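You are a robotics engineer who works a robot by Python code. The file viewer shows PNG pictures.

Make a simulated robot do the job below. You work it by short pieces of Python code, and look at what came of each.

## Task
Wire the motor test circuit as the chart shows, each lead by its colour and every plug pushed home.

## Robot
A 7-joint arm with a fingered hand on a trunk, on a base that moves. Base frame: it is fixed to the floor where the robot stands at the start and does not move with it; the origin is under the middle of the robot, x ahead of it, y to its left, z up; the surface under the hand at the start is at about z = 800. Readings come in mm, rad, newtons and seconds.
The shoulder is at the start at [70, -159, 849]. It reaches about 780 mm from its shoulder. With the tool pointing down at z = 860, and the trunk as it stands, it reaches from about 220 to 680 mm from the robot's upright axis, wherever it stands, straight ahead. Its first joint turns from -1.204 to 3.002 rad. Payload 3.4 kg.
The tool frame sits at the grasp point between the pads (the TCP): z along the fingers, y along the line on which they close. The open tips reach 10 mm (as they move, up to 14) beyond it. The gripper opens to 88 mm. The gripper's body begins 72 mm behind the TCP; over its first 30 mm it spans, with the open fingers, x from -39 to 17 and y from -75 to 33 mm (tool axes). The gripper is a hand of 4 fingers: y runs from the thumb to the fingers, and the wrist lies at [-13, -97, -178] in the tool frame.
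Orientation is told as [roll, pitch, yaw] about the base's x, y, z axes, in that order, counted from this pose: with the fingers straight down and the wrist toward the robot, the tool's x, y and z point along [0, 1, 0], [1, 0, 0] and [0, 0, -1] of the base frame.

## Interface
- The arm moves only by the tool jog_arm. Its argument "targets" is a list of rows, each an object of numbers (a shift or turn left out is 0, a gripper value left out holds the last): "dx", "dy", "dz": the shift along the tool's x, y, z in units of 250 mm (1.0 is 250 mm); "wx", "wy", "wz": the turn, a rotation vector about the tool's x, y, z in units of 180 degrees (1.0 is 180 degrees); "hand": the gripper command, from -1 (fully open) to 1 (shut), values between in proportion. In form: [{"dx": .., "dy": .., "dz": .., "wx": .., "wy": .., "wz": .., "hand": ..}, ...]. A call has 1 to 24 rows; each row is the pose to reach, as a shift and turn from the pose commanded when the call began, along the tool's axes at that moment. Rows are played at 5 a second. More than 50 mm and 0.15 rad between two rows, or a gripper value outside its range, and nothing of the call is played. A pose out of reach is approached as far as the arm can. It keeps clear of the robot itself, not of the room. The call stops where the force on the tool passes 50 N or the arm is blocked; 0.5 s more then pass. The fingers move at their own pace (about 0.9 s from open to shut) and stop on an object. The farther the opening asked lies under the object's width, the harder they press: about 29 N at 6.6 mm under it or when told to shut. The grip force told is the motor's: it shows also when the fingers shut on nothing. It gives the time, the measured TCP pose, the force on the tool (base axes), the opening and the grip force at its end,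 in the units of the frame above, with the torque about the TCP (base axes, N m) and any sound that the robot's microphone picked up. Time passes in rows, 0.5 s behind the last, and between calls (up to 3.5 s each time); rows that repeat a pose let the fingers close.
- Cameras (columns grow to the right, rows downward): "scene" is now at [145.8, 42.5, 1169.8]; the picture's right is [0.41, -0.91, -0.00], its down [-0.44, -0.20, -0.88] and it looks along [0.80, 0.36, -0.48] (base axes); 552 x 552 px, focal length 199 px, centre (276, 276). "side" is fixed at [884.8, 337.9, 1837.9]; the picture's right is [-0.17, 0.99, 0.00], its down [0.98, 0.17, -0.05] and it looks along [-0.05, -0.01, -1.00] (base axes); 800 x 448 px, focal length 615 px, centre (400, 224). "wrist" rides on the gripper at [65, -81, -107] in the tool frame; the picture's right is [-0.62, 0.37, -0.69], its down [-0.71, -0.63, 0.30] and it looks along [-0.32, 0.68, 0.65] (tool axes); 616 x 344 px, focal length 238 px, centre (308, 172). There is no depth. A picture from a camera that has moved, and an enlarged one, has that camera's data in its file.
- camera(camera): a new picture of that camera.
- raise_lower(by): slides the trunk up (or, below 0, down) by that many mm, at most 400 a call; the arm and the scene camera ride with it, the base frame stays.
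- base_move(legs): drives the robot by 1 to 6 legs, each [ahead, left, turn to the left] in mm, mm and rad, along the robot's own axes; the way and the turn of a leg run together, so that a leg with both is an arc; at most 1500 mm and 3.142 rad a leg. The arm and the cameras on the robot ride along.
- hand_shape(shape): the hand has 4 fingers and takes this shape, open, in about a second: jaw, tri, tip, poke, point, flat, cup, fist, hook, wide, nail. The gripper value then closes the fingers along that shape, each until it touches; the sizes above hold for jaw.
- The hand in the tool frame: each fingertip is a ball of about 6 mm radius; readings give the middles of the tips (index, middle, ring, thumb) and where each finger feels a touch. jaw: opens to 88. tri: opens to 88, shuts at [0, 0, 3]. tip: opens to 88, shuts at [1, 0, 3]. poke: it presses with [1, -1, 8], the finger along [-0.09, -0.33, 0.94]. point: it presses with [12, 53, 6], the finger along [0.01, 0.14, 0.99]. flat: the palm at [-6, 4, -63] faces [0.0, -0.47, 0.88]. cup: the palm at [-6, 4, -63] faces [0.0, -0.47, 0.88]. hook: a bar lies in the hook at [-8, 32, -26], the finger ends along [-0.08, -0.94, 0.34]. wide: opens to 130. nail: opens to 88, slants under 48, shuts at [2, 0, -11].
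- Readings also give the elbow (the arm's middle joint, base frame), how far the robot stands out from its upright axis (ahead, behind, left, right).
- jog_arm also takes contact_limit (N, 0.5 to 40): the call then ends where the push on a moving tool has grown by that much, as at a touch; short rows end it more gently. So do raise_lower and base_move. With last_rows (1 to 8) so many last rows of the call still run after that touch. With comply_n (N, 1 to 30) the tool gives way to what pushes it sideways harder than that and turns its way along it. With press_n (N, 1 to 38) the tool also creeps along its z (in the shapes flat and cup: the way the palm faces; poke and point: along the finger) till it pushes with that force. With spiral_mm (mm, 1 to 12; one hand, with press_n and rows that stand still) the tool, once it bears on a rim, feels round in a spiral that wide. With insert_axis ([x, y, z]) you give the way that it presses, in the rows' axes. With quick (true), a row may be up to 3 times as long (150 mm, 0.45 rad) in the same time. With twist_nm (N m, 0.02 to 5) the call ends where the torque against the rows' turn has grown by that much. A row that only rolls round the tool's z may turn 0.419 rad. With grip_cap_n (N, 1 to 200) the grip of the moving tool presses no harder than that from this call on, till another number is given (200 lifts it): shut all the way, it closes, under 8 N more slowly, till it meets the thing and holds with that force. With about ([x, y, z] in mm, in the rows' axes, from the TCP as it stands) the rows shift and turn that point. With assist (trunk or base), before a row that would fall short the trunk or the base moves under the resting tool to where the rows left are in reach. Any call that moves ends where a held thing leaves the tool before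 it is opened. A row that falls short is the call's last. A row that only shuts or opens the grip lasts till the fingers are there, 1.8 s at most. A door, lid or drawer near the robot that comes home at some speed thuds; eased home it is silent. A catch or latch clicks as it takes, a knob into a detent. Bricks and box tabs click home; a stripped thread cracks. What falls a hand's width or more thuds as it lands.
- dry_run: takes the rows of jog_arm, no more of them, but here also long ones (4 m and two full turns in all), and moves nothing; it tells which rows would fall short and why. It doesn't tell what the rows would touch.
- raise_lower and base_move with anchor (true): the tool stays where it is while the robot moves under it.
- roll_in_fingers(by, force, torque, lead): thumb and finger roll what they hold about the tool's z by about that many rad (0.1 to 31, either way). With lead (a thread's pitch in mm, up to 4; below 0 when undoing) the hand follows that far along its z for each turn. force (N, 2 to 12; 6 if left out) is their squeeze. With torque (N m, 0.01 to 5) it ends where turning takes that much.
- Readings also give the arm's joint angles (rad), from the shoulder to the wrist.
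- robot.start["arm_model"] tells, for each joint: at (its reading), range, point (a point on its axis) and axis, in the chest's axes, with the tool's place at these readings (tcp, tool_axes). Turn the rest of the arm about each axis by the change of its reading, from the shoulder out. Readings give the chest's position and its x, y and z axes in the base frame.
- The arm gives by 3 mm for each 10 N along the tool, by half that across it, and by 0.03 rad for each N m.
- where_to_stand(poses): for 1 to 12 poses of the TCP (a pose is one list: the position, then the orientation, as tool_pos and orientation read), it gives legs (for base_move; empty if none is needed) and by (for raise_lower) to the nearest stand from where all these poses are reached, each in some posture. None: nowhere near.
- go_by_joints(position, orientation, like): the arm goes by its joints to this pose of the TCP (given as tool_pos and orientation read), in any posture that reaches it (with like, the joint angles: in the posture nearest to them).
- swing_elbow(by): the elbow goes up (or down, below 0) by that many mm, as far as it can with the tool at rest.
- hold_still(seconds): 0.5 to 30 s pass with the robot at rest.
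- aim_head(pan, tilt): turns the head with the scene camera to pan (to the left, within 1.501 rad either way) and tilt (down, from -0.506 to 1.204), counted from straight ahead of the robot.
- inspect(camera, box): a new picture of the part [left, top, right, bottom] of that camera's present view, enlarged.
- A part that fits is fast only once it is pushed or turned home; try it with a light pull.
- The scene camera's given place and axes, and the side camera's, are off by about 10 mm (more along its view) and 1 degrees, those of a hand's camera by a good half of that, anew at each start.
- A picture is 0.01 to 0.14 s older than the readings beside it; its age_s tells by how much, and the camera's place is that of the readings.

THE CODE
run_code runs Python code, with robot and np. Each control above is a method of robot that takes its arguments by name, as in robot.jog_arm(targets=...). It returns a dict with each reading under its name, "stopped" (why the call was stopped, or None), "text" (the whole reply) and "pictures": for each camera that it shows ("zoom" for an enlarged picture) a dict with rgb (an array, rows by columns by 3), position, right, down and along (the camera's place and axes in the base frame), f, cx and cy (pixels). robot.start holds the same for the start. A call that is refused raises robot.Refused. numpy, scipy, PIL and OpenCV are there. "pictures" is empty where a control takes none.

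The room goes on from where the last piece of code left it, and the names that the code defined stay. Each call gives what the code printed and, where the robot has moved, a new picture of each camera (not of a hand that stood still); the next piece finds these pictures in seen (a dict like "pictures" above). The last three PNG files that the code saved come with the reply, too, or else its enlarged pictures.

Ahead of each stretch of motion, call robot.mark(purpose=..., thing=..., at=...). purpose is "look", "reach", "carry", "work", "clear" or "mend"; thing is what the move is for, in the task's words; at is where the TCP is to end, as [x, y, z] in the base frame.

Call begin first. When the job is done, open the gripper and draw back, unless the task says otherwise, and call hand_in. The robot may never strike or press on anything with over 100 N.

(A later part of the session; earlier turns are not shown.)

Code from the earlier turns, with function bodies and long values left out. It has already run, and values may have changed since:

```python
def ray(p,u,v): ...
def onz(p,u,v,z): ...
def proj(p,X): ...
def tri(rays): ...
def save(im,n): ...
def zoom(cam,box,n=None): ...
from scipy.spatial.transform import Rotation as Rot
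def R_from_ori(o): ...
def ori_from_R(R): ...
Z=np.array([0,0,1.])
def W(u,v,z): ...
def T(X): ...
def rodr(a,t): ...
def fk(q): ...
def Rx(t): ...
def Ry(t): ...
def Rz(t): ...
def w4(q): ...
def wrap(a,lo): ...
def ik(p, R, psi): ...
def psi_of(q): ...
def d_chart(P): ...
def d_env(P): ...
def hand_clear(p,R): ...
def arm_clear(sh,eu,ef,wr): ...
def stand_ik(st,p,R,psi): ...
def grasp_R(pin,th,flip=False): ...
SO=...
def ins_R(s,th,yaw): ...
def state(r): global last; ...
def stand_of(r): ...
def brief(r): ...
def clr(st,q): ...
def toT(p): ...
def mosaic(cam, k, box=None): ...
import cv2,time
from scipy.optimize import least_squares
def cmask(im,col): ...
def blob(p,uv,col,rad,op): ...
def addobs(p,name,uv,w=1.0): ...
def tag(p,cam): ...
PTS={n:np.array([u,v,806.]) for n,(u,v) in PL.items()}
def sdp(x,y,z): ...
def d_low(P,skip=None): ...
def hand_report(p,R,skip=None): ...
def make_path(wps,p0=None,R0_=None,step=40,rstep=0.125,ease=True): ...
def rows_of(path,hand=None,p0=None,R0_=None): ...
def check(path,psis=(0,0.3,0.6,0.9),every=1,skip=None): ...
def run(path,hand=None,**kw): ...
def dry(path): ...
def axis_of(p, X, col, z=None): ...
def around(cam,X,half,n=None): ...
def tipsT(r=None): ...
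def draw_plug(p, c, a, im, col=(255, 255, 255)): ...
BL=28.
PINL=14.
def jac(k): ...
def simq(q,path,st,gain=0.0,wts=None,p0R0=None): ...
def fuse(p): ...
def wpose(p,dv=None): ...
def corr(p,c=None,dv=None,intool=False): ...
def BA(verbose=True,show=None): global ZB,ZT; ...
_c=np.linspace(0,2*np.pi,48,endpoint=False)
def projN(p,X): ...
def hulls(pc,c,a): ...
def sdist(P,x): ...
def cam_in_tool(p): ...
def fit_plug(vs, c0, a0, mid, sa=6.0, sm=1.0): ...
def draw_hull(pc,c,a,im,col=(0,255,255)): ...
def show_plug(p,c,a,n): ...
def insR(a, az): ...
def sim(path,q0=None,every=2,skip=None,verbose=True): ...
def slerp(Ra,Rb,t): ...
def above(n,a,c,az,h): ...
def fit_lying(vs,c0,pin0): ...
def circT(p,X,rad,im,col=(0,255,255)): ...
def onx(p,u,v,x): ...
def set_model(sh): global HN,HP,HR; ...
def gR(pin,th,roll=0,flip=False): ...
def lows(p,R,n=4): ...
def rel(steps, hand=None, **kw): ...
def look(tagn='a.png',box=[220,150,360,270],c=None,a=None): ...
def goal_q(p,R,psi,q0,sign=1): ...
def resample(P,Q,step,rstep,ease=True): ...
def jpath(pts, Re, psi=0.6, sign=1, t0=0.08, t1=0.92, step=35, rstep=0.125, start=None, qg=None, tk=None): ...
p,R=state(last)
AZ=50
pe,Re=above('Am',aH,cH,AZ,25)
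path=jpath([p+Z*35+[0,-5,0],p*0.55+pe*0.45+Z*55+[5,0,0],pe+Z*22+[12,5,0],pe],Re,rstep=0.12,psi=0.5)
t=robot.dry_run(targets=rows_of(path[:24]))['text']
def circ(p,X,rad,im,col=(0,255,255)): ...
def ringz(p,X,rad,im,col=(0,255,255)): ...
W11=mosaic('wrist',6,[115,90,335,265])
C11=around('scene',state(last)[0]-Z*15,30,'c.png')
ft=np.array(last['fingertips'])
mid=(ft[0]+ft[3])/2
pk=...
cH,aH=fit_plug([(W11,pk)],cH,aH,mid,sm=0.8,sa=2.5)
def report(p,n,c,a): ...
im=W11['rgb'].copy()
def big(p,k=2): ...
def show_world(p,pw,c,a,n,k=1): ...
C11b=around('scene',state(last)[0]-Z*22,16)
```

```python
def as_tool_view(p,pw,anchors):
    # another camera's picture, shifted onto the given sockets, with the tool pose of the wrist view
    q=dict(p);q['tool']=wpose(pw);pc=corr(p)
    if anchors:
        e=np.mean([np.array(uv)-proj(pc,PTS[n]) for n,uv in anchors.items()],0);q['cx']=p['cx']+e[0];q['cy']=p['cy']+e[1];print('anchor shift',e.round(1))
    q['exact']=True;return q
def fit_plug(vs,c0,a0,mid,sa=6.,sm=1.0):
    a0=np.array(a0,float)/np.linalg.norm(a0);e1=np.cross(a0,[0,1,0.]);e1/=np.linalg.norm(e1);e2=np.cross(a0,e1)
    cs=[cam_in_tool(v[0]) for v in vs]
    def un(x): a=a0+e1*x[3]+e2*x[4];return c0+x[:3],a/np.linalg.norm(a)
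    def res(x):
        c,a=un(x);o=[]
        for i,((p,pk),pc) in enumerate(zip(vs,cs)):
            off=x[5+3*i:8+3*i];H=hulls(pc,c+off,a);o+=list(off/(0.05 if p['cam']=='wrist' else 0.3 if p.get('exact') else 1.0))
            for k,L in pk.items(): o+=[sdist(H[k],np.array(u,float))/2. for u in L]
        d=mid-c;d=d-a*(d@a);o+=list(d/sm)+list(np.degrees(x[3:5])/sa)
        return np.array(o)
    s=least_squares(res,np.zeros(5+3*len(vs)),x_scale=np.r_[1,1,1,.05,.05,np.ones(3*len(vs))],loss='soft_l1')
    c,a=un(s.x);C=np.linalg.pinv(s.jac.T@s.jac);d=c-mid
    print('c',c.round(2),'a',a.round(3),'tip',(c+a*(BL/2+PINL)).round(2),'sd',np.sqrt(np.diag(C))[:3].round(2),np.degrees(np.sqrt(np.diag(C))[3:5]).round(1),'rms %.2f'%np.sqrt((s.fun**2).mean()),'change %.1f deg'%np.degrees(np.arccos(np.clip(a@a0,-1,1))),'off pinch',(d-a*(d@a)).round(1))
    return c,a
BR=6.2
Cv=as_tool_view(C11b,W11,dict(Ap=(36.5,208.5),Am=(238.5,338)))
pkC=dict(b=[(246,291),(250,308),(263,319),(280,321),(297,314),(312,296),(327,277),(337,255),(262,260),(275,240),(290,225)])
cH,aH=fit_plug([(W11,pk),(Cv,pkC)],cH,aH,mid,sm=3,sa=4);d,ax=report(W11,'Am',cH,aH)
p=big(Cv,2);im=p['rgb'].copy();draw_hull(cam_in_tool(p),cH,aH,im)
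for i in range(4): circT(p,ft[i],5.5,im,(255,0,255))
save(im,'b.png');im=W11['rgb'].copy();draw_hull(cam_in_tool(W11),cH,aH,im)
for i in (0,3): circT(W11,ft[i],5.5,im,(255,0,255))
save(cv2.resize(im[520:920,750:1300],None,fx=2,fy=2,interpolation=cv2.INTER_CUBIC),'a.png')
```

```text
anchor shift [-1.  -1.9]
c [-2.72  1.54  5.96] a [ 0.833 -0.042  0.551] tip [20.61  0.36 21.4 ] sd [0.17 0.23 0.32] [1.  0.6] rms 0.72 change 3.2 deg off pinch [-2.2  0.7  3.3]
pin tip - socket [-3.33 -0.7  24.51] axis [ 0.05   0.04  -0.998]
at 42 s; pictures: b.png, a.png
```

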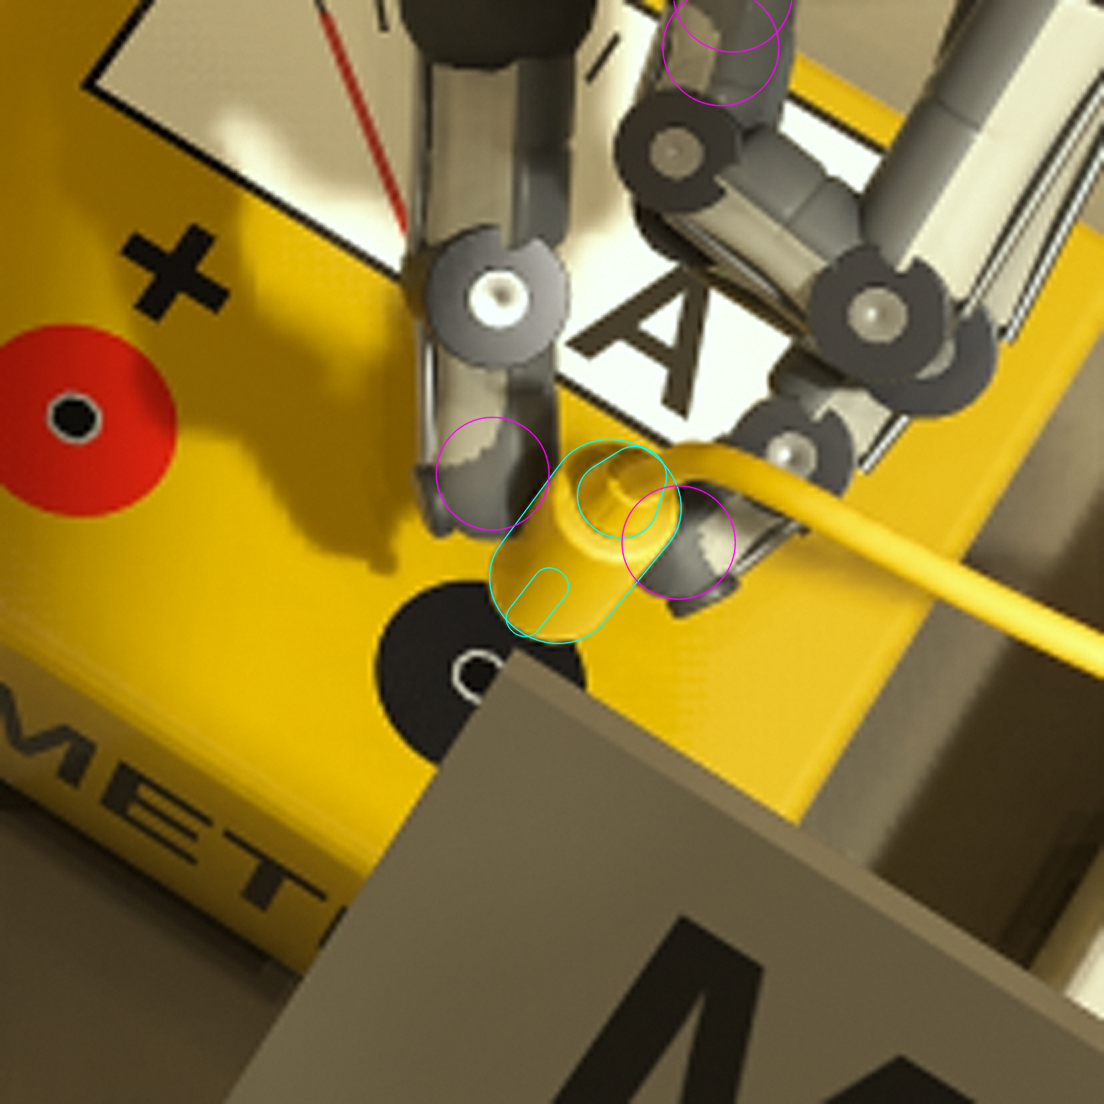

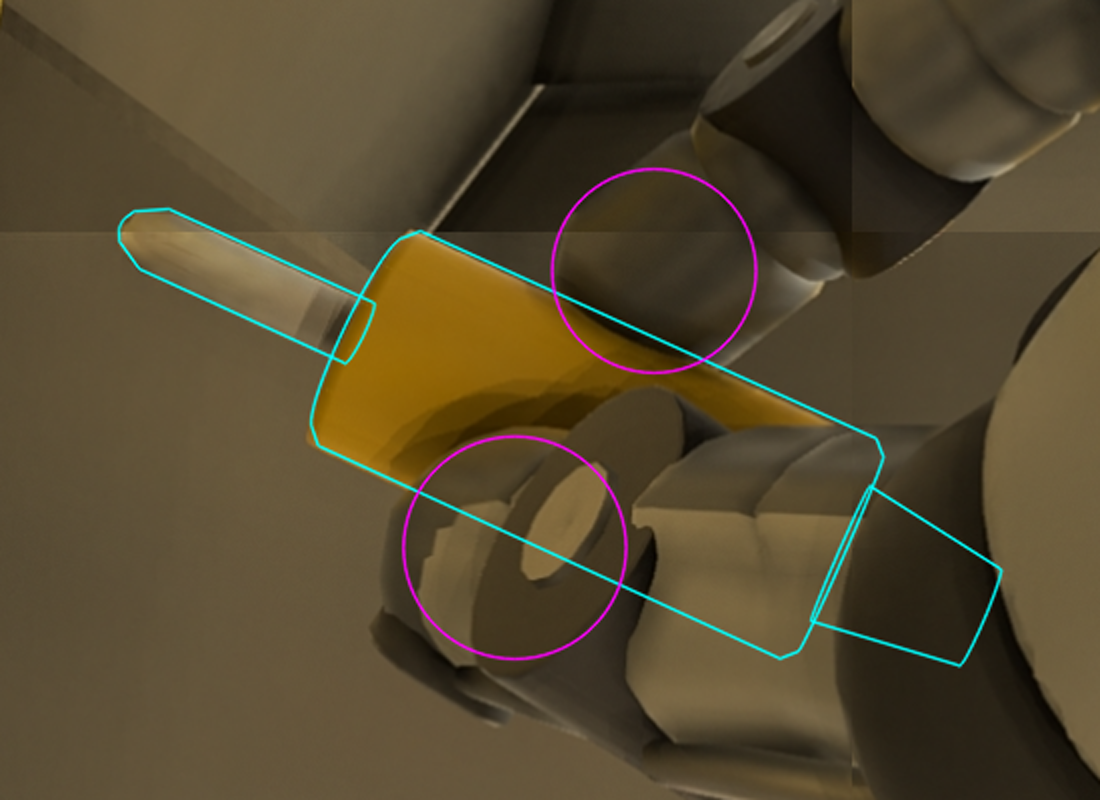

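```python
def aim(pw,n,c,a,hs,tiltgain=1.0,hand=1.0,off=(0,0),**kw):
    # rows that bring the pin over socket n at heights hs, from the pose of wrist view pw
    pt,Rt=wpose(pw);ax=Rt@a;rv=np.cross(ax,-Z);rv=rv/np.linalg.norm(rv)*np.arcsin(min(1,np.linalg.norm(rv)))*tiltgain
    tipT=c+a*(BL/2+PINL);tip0=pt+Rt@tipT;path=[];n_=len(hs)
    for i,h in enumerate(hs):
        f=min(1,(i+1)/max(1,min(3,n_-1)));R=Rot.from_rotvec(rv*f).as_matrix()@Rt
        tip=np.r_[tip0[:2]+(PTS[n][:2]+off-tip0[:2])*f,PTS[n][2]+h];path.append((tip-R@tipT,R))
    r=robot.jog_arm(targets=rows_of(path,hand,pt,Rt),**kw);brief(r);print('   tips',r['fingertips'][0],r['fingertips'][3]);return r
def wlook(n='a.png',box=[170,130,345,270],c=None,a=None):
    p=mosaic('wrist',6,box);fuse(p);p['tips']=np.array(last['fingertips']);im=p['rgb'].copy()
    if c is not None: draw_hull(cam_in_tool(p),c,a,im)
    for s in SO: ringz(p,PTS[s],11,im);ringz(p,PTS[s],2.5,im)
    save(im,n);return p
r=aim(W11,'Am',cH,aH,[20,14,8,4.5,3],tiltgain=0.8)
W12=wlook(box=[130,120,340,290],c=cH,a=aH);C12=around('scene',PTS['Am']+Z*12,16);show_world(C12,W12,cH,aH,'b.png',2)
```

```text
t 43.4 stopped None | p [789.7 250.7 873.8] F [-0.1 -0.6  0.4] open 4.3 grip 3.4 | q [ 1.54  0.3   0.68  1.12  2.3   1.87 -0.96] psi 0.77 armclr 95 chest z 1214
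    touch : [[0.2, 6.7, 4.7], None, None, [-1.2, -4.7, 4.2]]
   tips [0.8, 10.2, 3.5] [0.0, -8.6, 3.1]
at 43 s; pictures: scene, wrist, side, a.png, b.png
```

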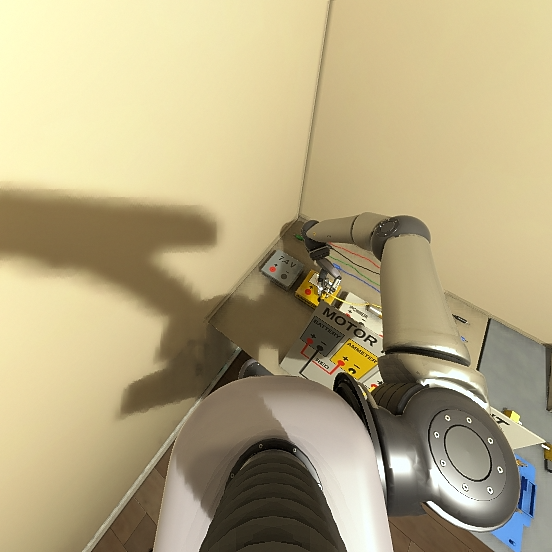

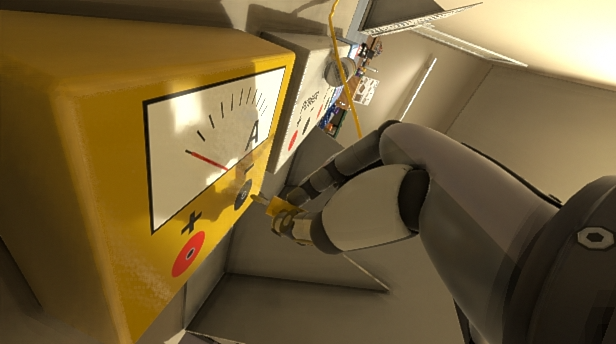

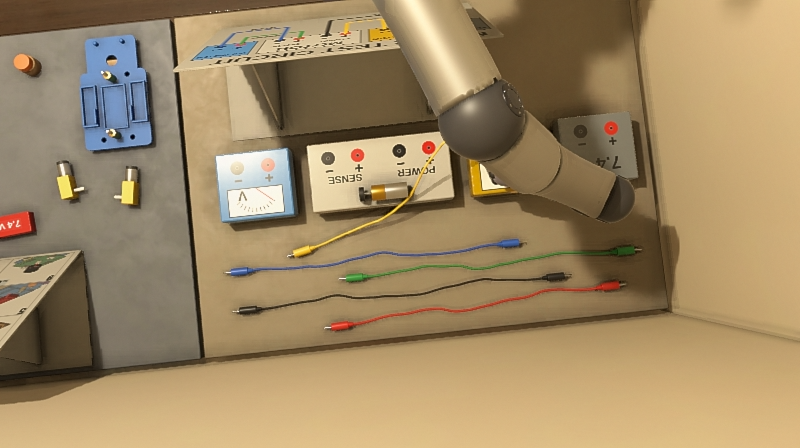

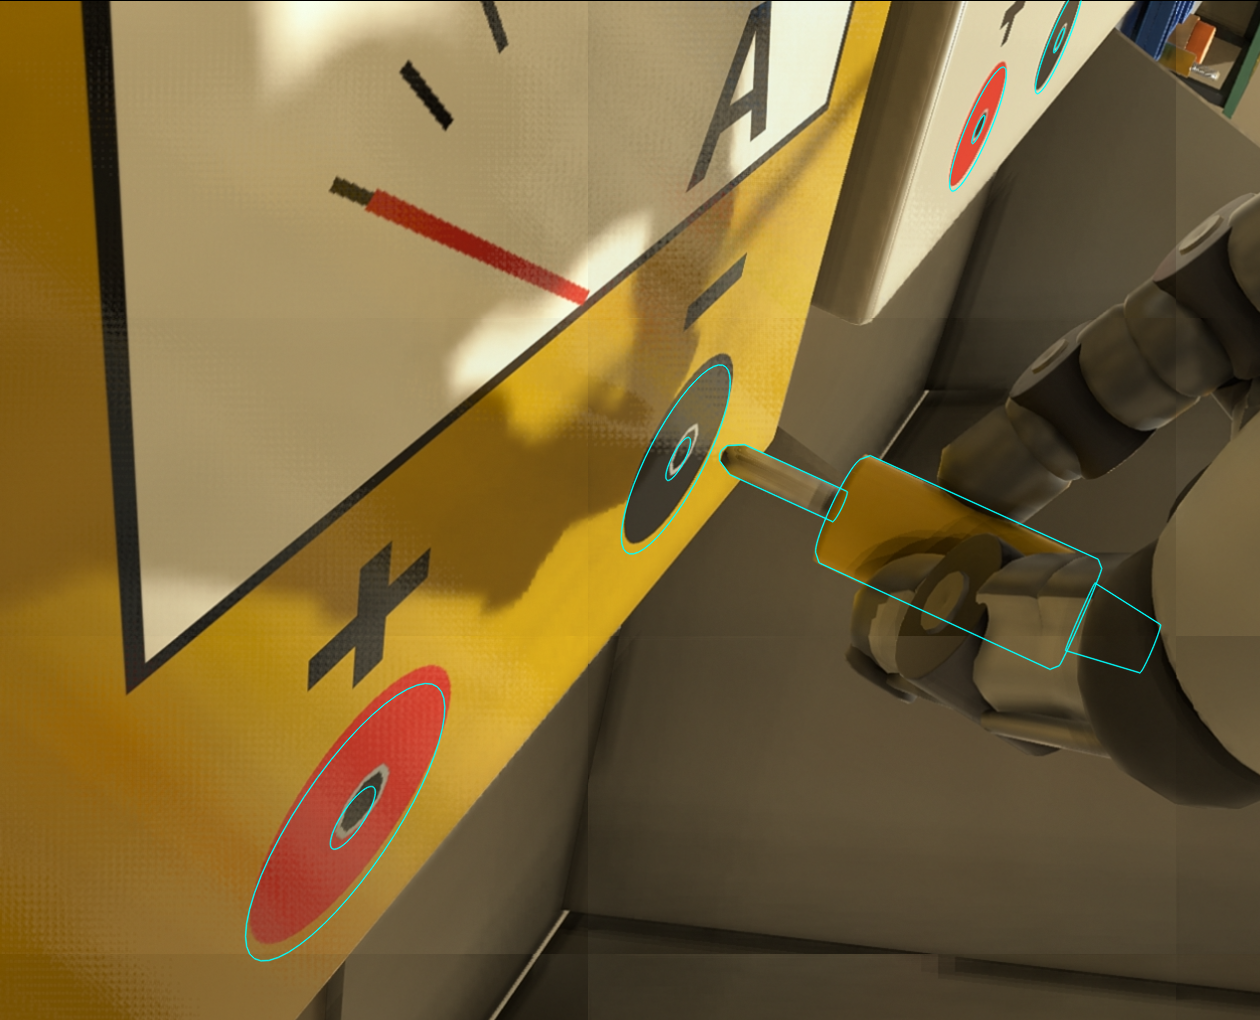

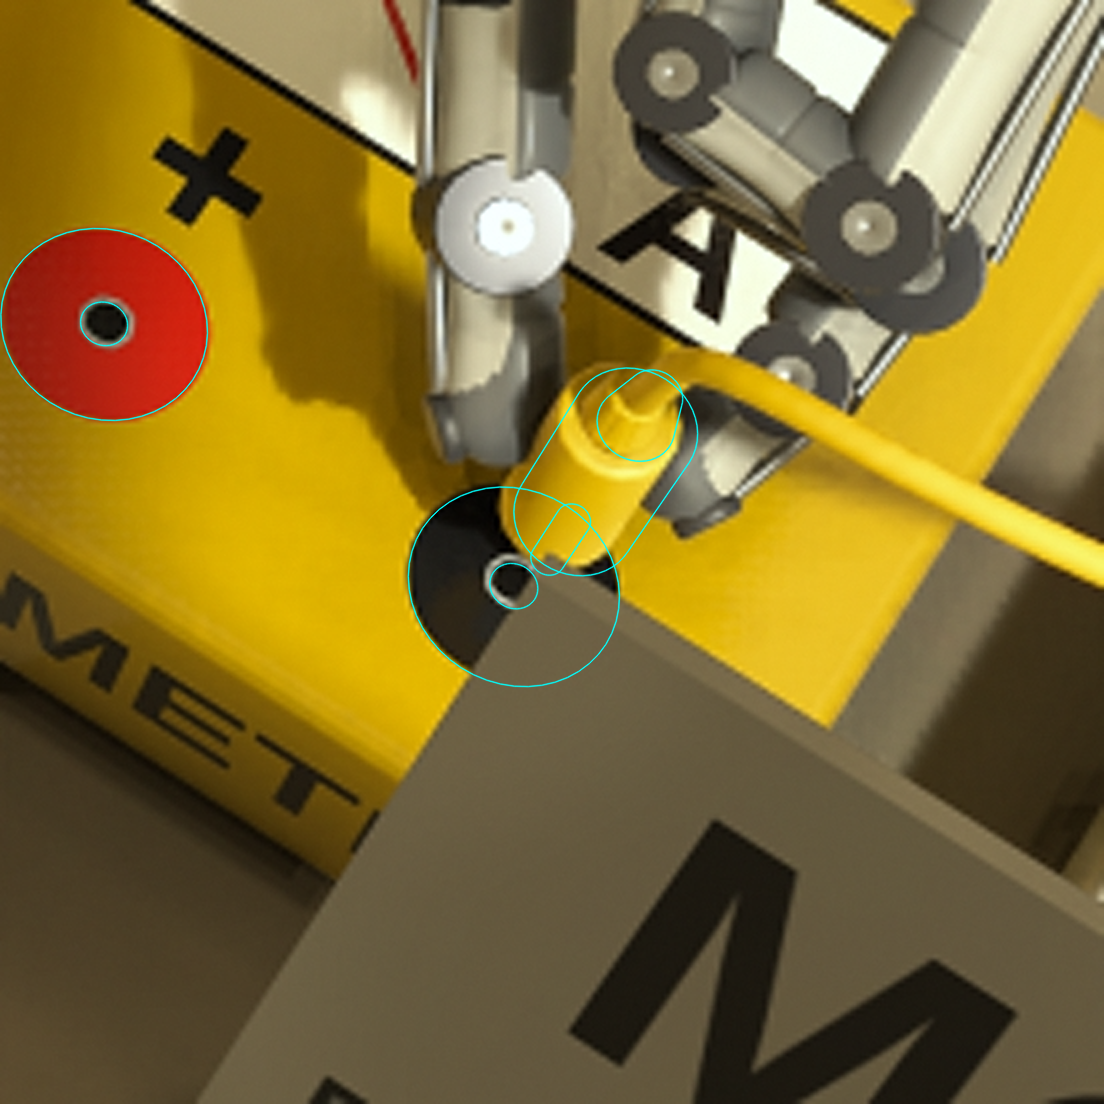

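```python
def locate(p,pk,sig=1.0):
    if 'tp' not in p: fuse(p)
    def res(dv):
        pc=corr(p,dv=dv);return np.r_[np.concatenate([(proj(pc,PTS[n])-uv)/sig for n,uv in pk.items()]),dv/np.array([.0015]*3+[0.7]*3)]
    s=least_squares(res,np.zeros(6),x_scale=[.001]*3+[1]*3);p['dv']=s.x
    print('view fix',np.degrees(s.x[:3]).round(2),s.x[3:].round(2),'res',s.fun[:-6].round(1))
    for n,uv in pk.items(): addobs(p,n,uv,0.8)
locate(W12,dict(Ap=(361,802),Am=(683,449.5),Pp=(978,126),Pm=(1059,37)))
ft=W12['tips'];mid=(ft[0]+ft[3])/2
pk=dict(b=[(875,459),(940,487),(1060,541),(825,564),(860,582),(842,484),(822,530),(816,555)],p=[(720,456),(745,447),(825,485),(740,476),(815,512)])
Cv=as_tool_view(C12,W12,dict(Am=(255,289.5),Ap=(53,161)))
pkC=dict(b=[(x/2,y/2) for x,y in [(501,505),(508,535),(530,558),(590,561),(612,540),(640,500),(672,455),(530,452),(560,408),(585,375)]])
cH2,aH2=fit_plug([(W12,pk),(Cv,pkC)],cH,aH,mid,sm=3,sa=3);d,ax=report(W12,'Am',cH2,aH2);report(W12,'Am',cH,aH)
p=big(Cv,2);im=p['rgb'].copy();draw_hull(cam_in_tool(p),cH2,aH2,im)
for i in (0,3): circT(p,ft[i],5.5,im,(255,0,255))
for s in SO: ringz(p,PTS[s],2.5,im)
save(im,'b.png')
```

```text
view fix [-0.04  0.    0.05] [-0.25  1.24  0.3 ] res [ 0.2  0.1 -1.1  0.4  1.1 -0.8  0.1  0.3]
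anchor shift [-0.5 -2.2]
c [-2.82  1.76  6.25] a [ 0.839 -0.053  0.541] tip [20.68  0.29 21.41] sd [0.19 0.25 0.36] [1.1 0.7] rms 0.76 change 0.9 deg off pinch [-2.2  0.9  3.6]
pin tip - socket [ 1.88 -0.14  4.21] axis [ 0.016  0.023 -1.   ]
pin tip - socket [ 1.87 -0.22  4.27] axis [ 0.008  0.009 -1.   ]
at 43 s; pictures: b.png
```

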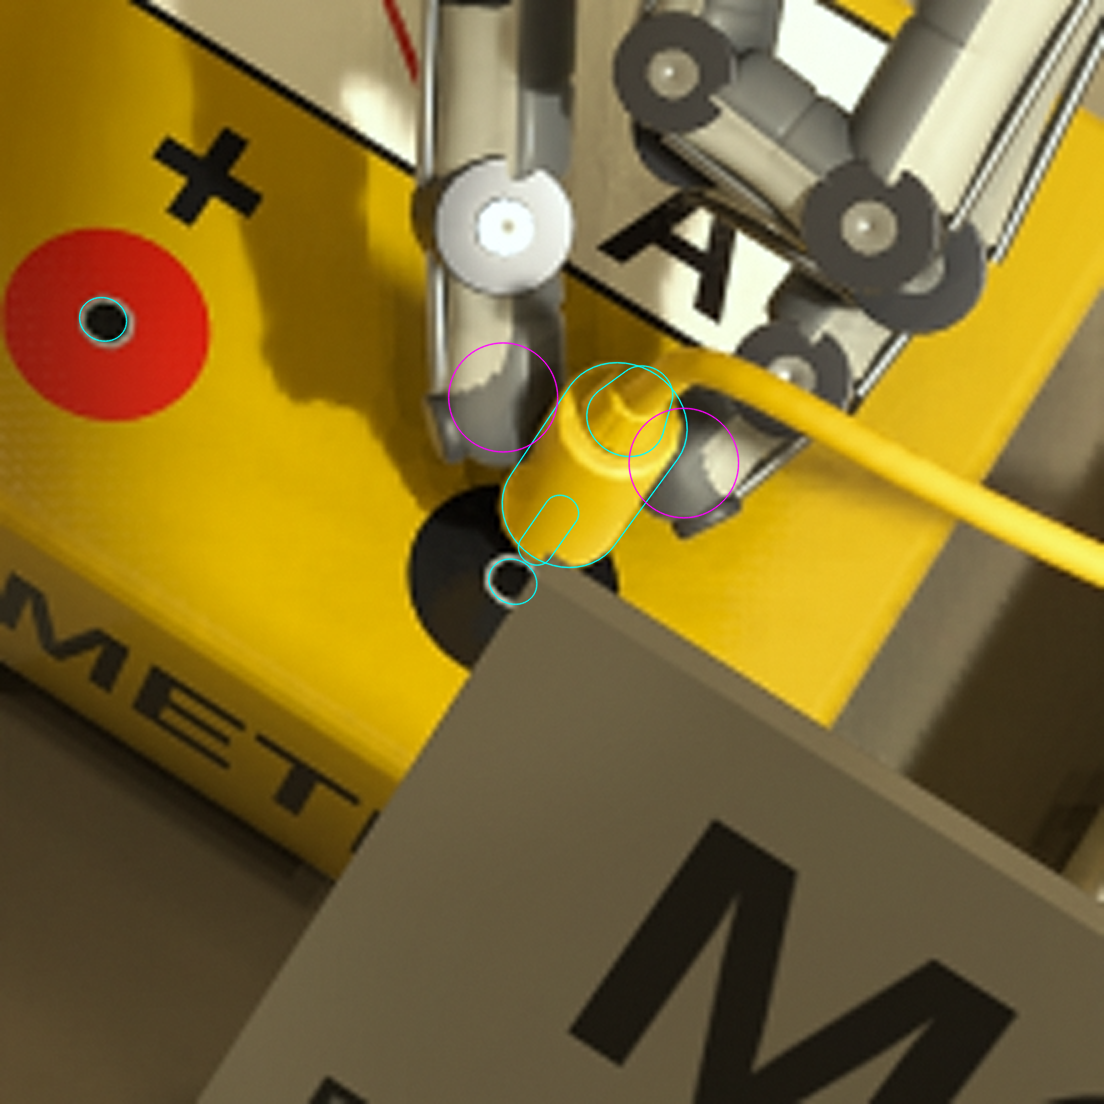

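```python
cH,aH=cH2,aH2
robot.mark(purpose='work',thing='yellow plug into ammeter minus',at=list(W(787,250,856)))
r=rel([(-1.2,0.1,-1),(-1.9,0.15,-2.2),(-1.9,0.15,-3.0)],hand=1)
W13=wlook(box=[130,120,340,290],c=cH,a=aH)
```

```text
t 44.5 stopped None | p [788.3 252.9 869.8] F [ 0.7 -0.1 -0.2] open 4.3 grip 2.5 | q [ 1.53  0.29  0.68  1.12  2.3   1.86 -0.96] psi 0.77 armclr 94 chest z 1214
    touch : [[-0.6, 7.0, 4.7], None, None, [-1.3, -5.5, 3.8]]
   tips [0.8, 10.2, 3.5] [0.0, -8.6, 3.1] [[788.3, 242.4, 867.5], [783.8, 260.6, 867.8]]
at 45 s; pictures: scene, wrist, side, a.png
```

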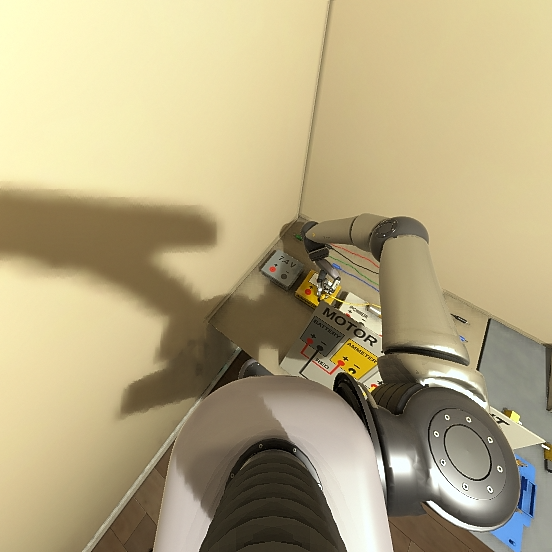

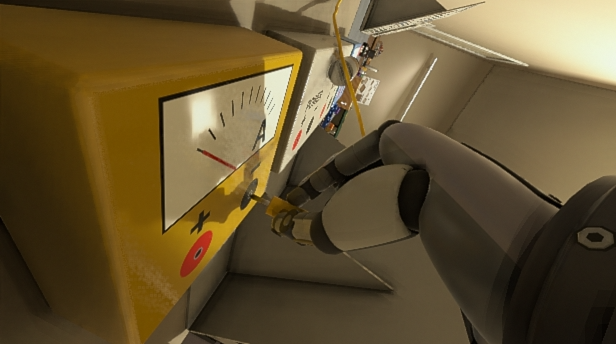

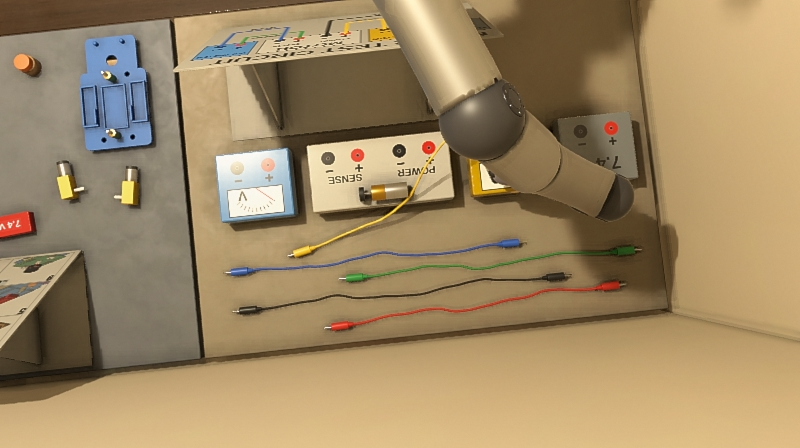

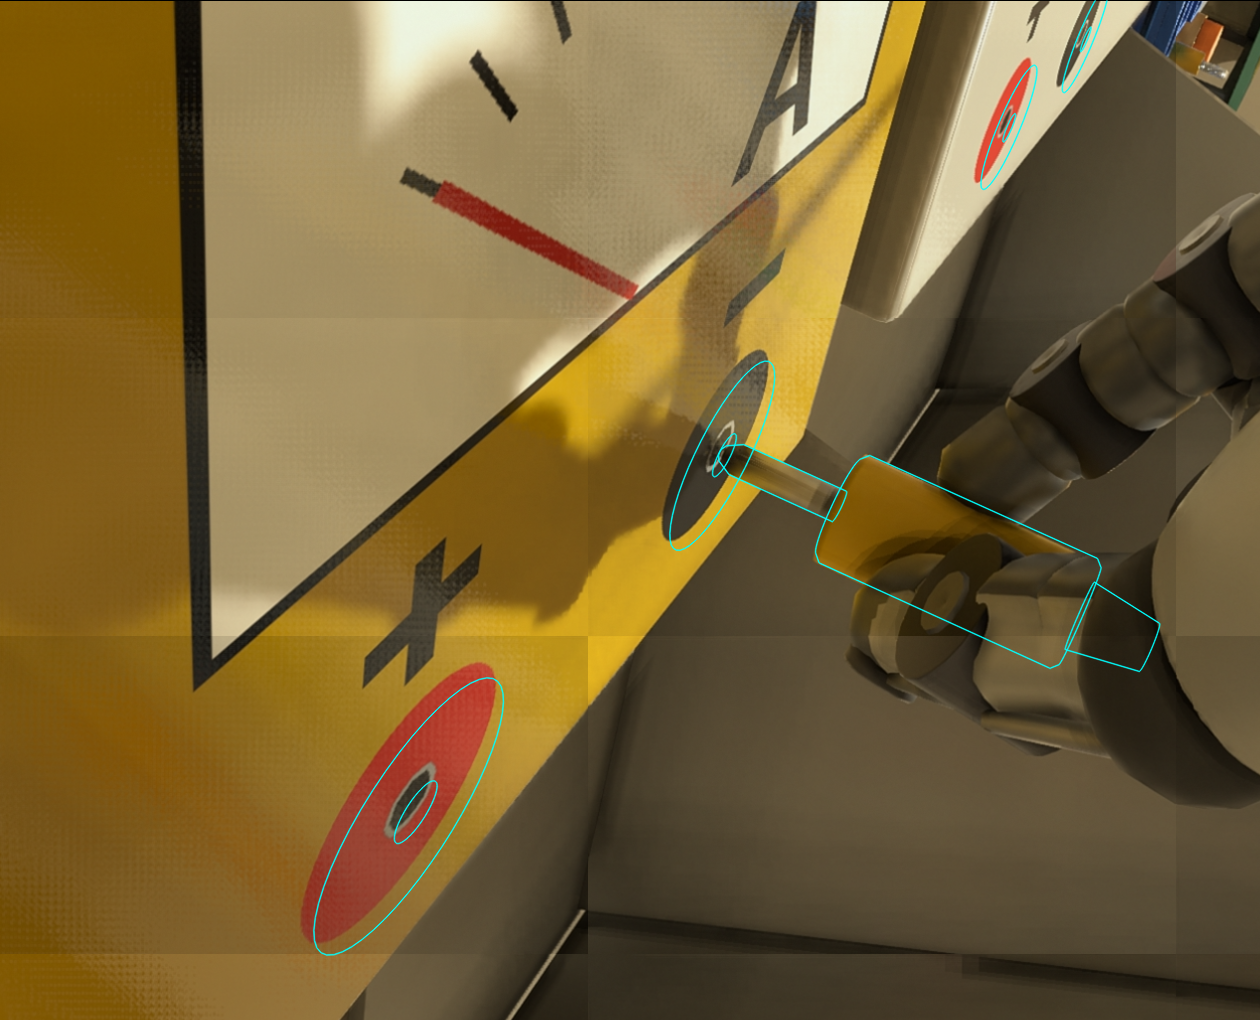

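```python
locate(W13,dict(Ap=(410,800),Am=(720,446.5),Pp=(1003,121),Pm=(1079,34)))
d,ax=report(W13,'Am',cH,aH)
if np.linalg.norm(d[:2])<1.6:
    r=rel([(-d[0],-d[1],z) for z in (-0.5,-2,-4,-6,-8,-10,-12,-14,-15.5)],hand=1,contact_limit=3.0)
    W14=wlook(box=[170,130,345,270],c=cH,a=aH);C14=around('scene',PTS['Am']+Z*12,16);show_world(C14,W14,cH,aH,'b.png',2);report(W14,'Am',cH,aH)
```

```text
view fix [-0.17  0.01  0.  ] [-0.42  0.49  0.99] res [ 0.2 -0.1 -1.3 -0.1  0.7  0.7  1.2 -0. ]
pin tip - socket [-0.16  0.55  0.54] axis [ 0.019  0.022 -1.   ]
t 46.3 stopped stopped in row 6: the force on the tool changed by as much as was asked; the commanded pose now lies on the row's line, as far along as the tool got | p [787.9 251.3 864.5] F [-0.4  0.8 -1.7] open 3.7 grip 3.7 | q [ 1.51  0.29  0.68  1.1   2.29  1.86 -0.96] psi 0.77 armclr 92 chest z 1214
    touch : [[0.8, 5.7, 4.2], None, None, [-0.5, -5.2, 4.0]]
    stopped in row 6 : the force on the tool changed by as much as was asked; the commanded pose now lies on the row's line, as far along as the tool got
   tips [-0.6, 10.0, 4.5] [1.3, -8.3, 3.2] [[786.3, 240.5, 862.8], [784.1, 258.8, 861.4]]
pin tip - socket [ 0.2  -0.59 -6.27] axis [ 0.02   0.026 -0.999]
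at 46 s; pictures: scene, wrist, side, a.png, b.png
```

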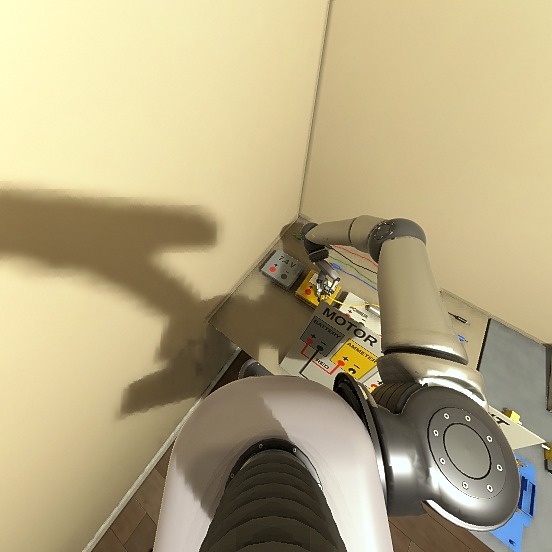

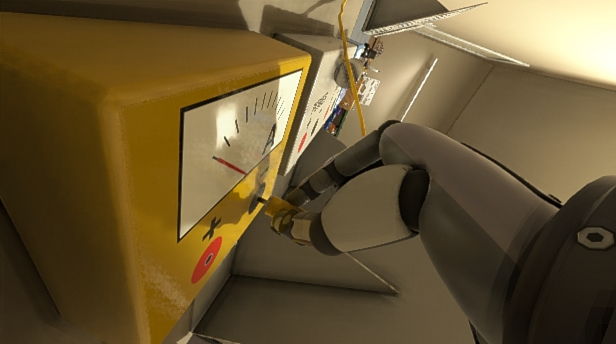

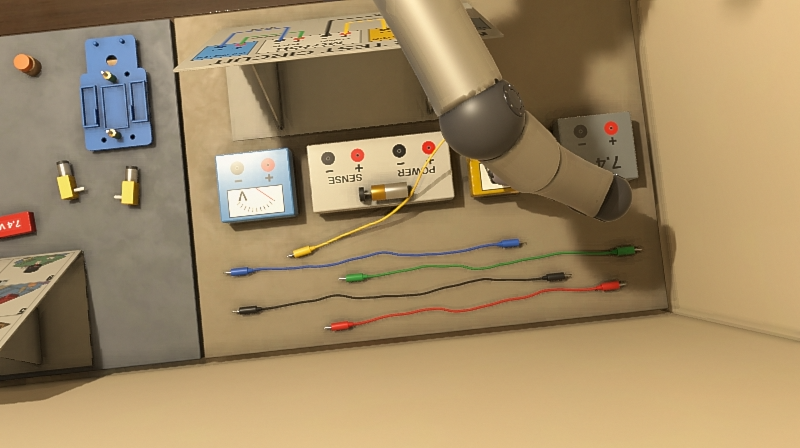

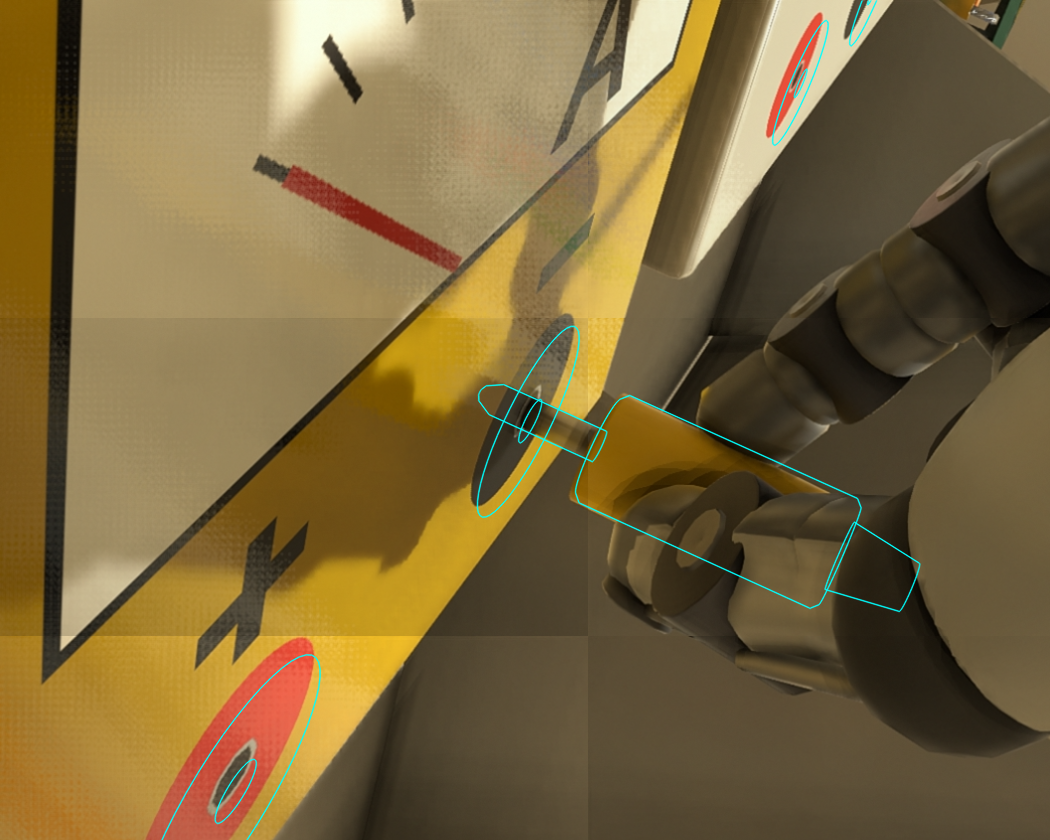

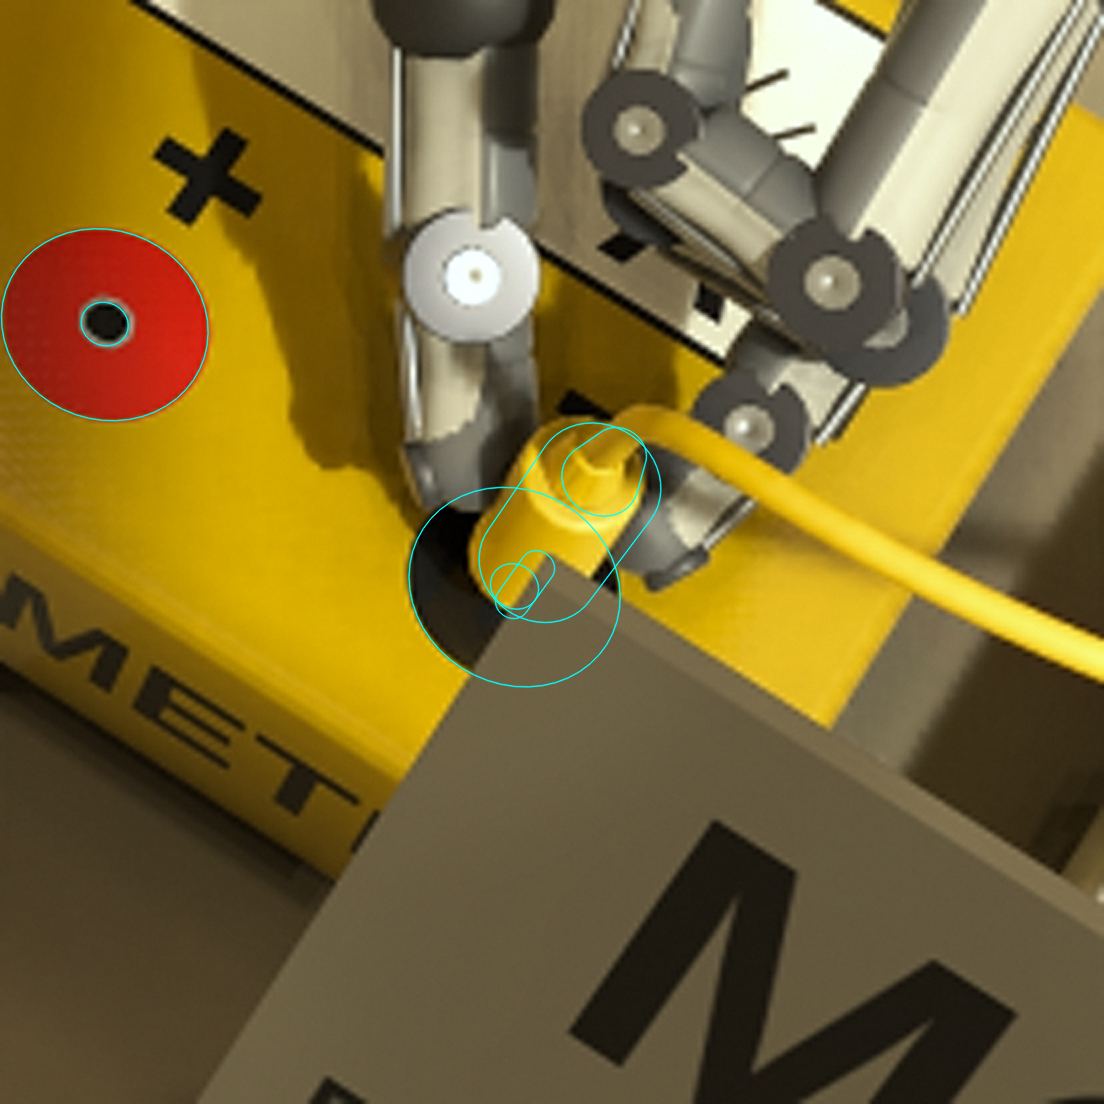

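```python
r=rel([(0,0,z) for z in (-1.5,-3,-4.5,-6,-7.5,-9,-10,-10,-10)],hand=1,contact_limit=10.0)
W15=wlook(box=[200,130,345,270],c=cH,a=aH);C15=around('scene',PTS['Am']+Z*12,16);show_world(C15,W15,cH,aH,'b.png',2);report(W15,'Am',cH,aH)
```

```text
t 48.2 stopped None | p [787.5 251.6 857.8] F [0.9 0.9 6.2] open 5.6 grip 5.1 | q [ 1.48  0.27  0.68  1.06  2.28  1.86 -0.98] psi 0.76 armclr 88 chest z 1214
    mean force : [1.2, 0.23, 6.68]
    touch : [[-0.1, 6.0, 4.2], None, None, [-2.2, -4.0, 4.7]]
   tips [0.8, 9.8, 2.0] [-1.9, -9.0, 3.0] [[788.6, 241.7, 856.3], [781.9, 259.5, 857.4]]
pin tip - socket [  0.98  -0.19 -12.39] axis [ 0.017  0.024 -1.   ]
at 48 s; pictures: scene, wrist, side, a.png, b.png
```

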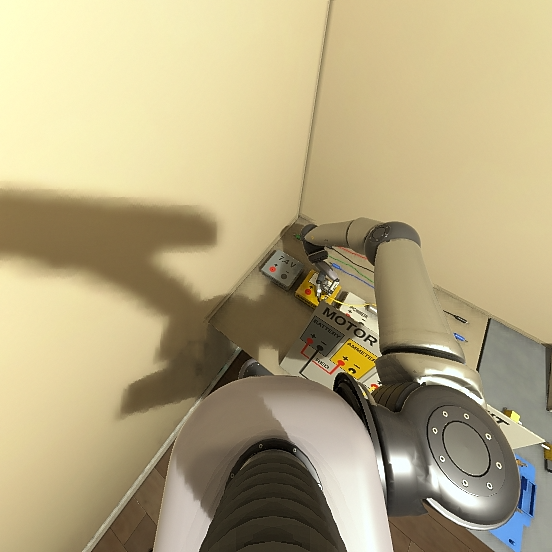

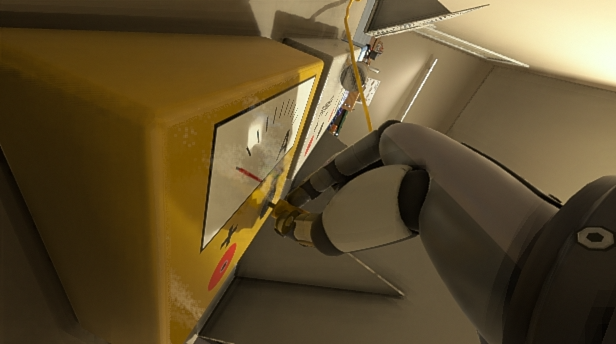

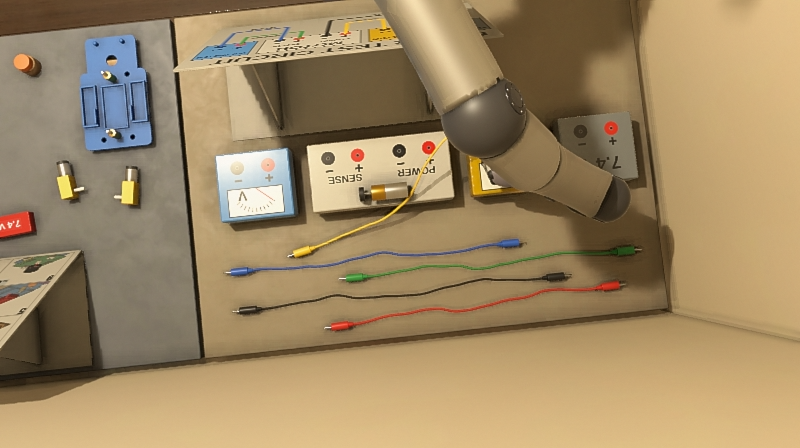

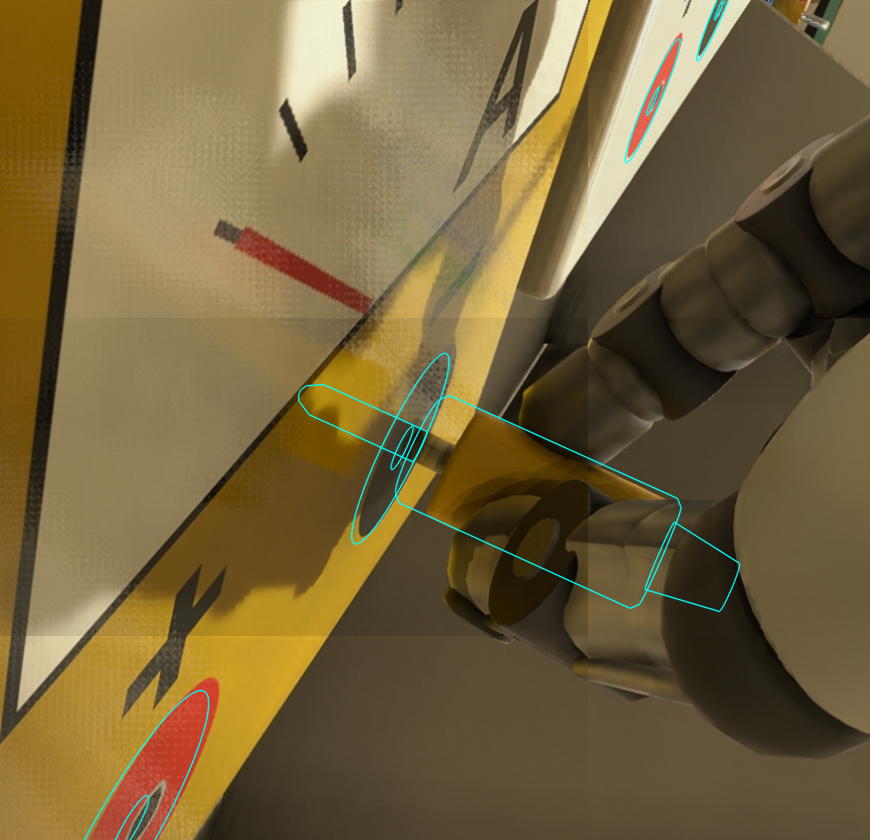

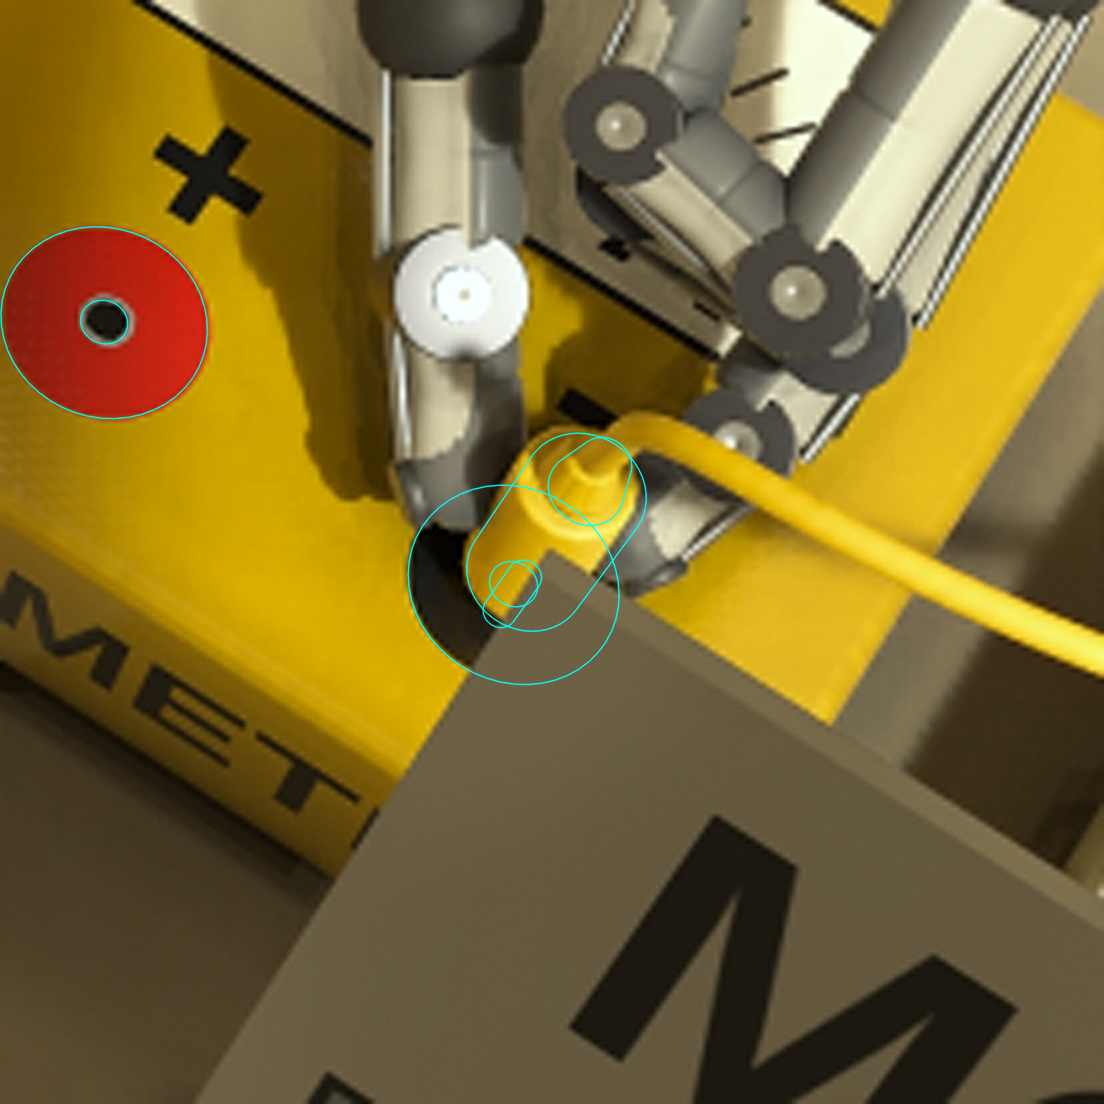

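```python
def outward():
    p,R=state(last);o=R[:,2].copy();o[2]=0;return o/np.linalg.norm(o)
o=outward()
r=rel([o*0.7,o*1.2,o*1.5,o*1.5],hand=1,grip_cap_n=14)
if r['opening']>2.5:
    r=rel([(0,0,z) for z in (-1.5,-3,-4.5,-6,-7,-8,-8,-8)],hand=1,contact_limit=12.0)
W16=wlook(box=[200,130,345,270],c=cH,a=aH);C16=around('scene',PTS['Am']+Z*12,16);show_world(C16,W16,cH,aH,'b.png',2);report(W16,'Am',cH,aH)
```

```text
t 49.3 stopped None | p [789.  252.  856.2] F [5.9 0.1 6.6] open 3.7 grip 5.3 | q [ 1.48  0.27  0.68  1.06  2.28  1.86 -0.98] psi 0.76 armclr 89 chest z 1214
    touch : [[0.2, 6.2, 4.3], None, None, [-0.2, -3.9, 4.6]]
   tips [0.6, 8.0, 3.6] [0.1, -7.7, 1.9] [[788.4, 243.5, 853.9], [785.8, 259.1, 854.8]]
t 51.1 stopped None | p [791.3 250.7 850.6] F [6.9 0.6 9. ] open 4.1 grip 5.1 | q [ 1.46  0.26  0.68  1.03  2.28  1.86 -0.99] psi 0.76 armclr 85 chest z 1214
    mean force : [5.6, 2.74, 8.22]
    touch : [[0.6, 6.3, 5.0], None, None, [-1.1, -4.9, 5.4]]
   tips [0.6, 8.3, 2.7] [0.1, -7.7, 1.9] [[791.4, 242.2, 848.9], [788.0, 257.8, 849.2]]
pin tip - socket [  2.14  -0.84 -20.31] axis [ 0.019  0.024 -1.   ]
at 51 s; pictures: scene, wrist, side, a.png, b.png
```

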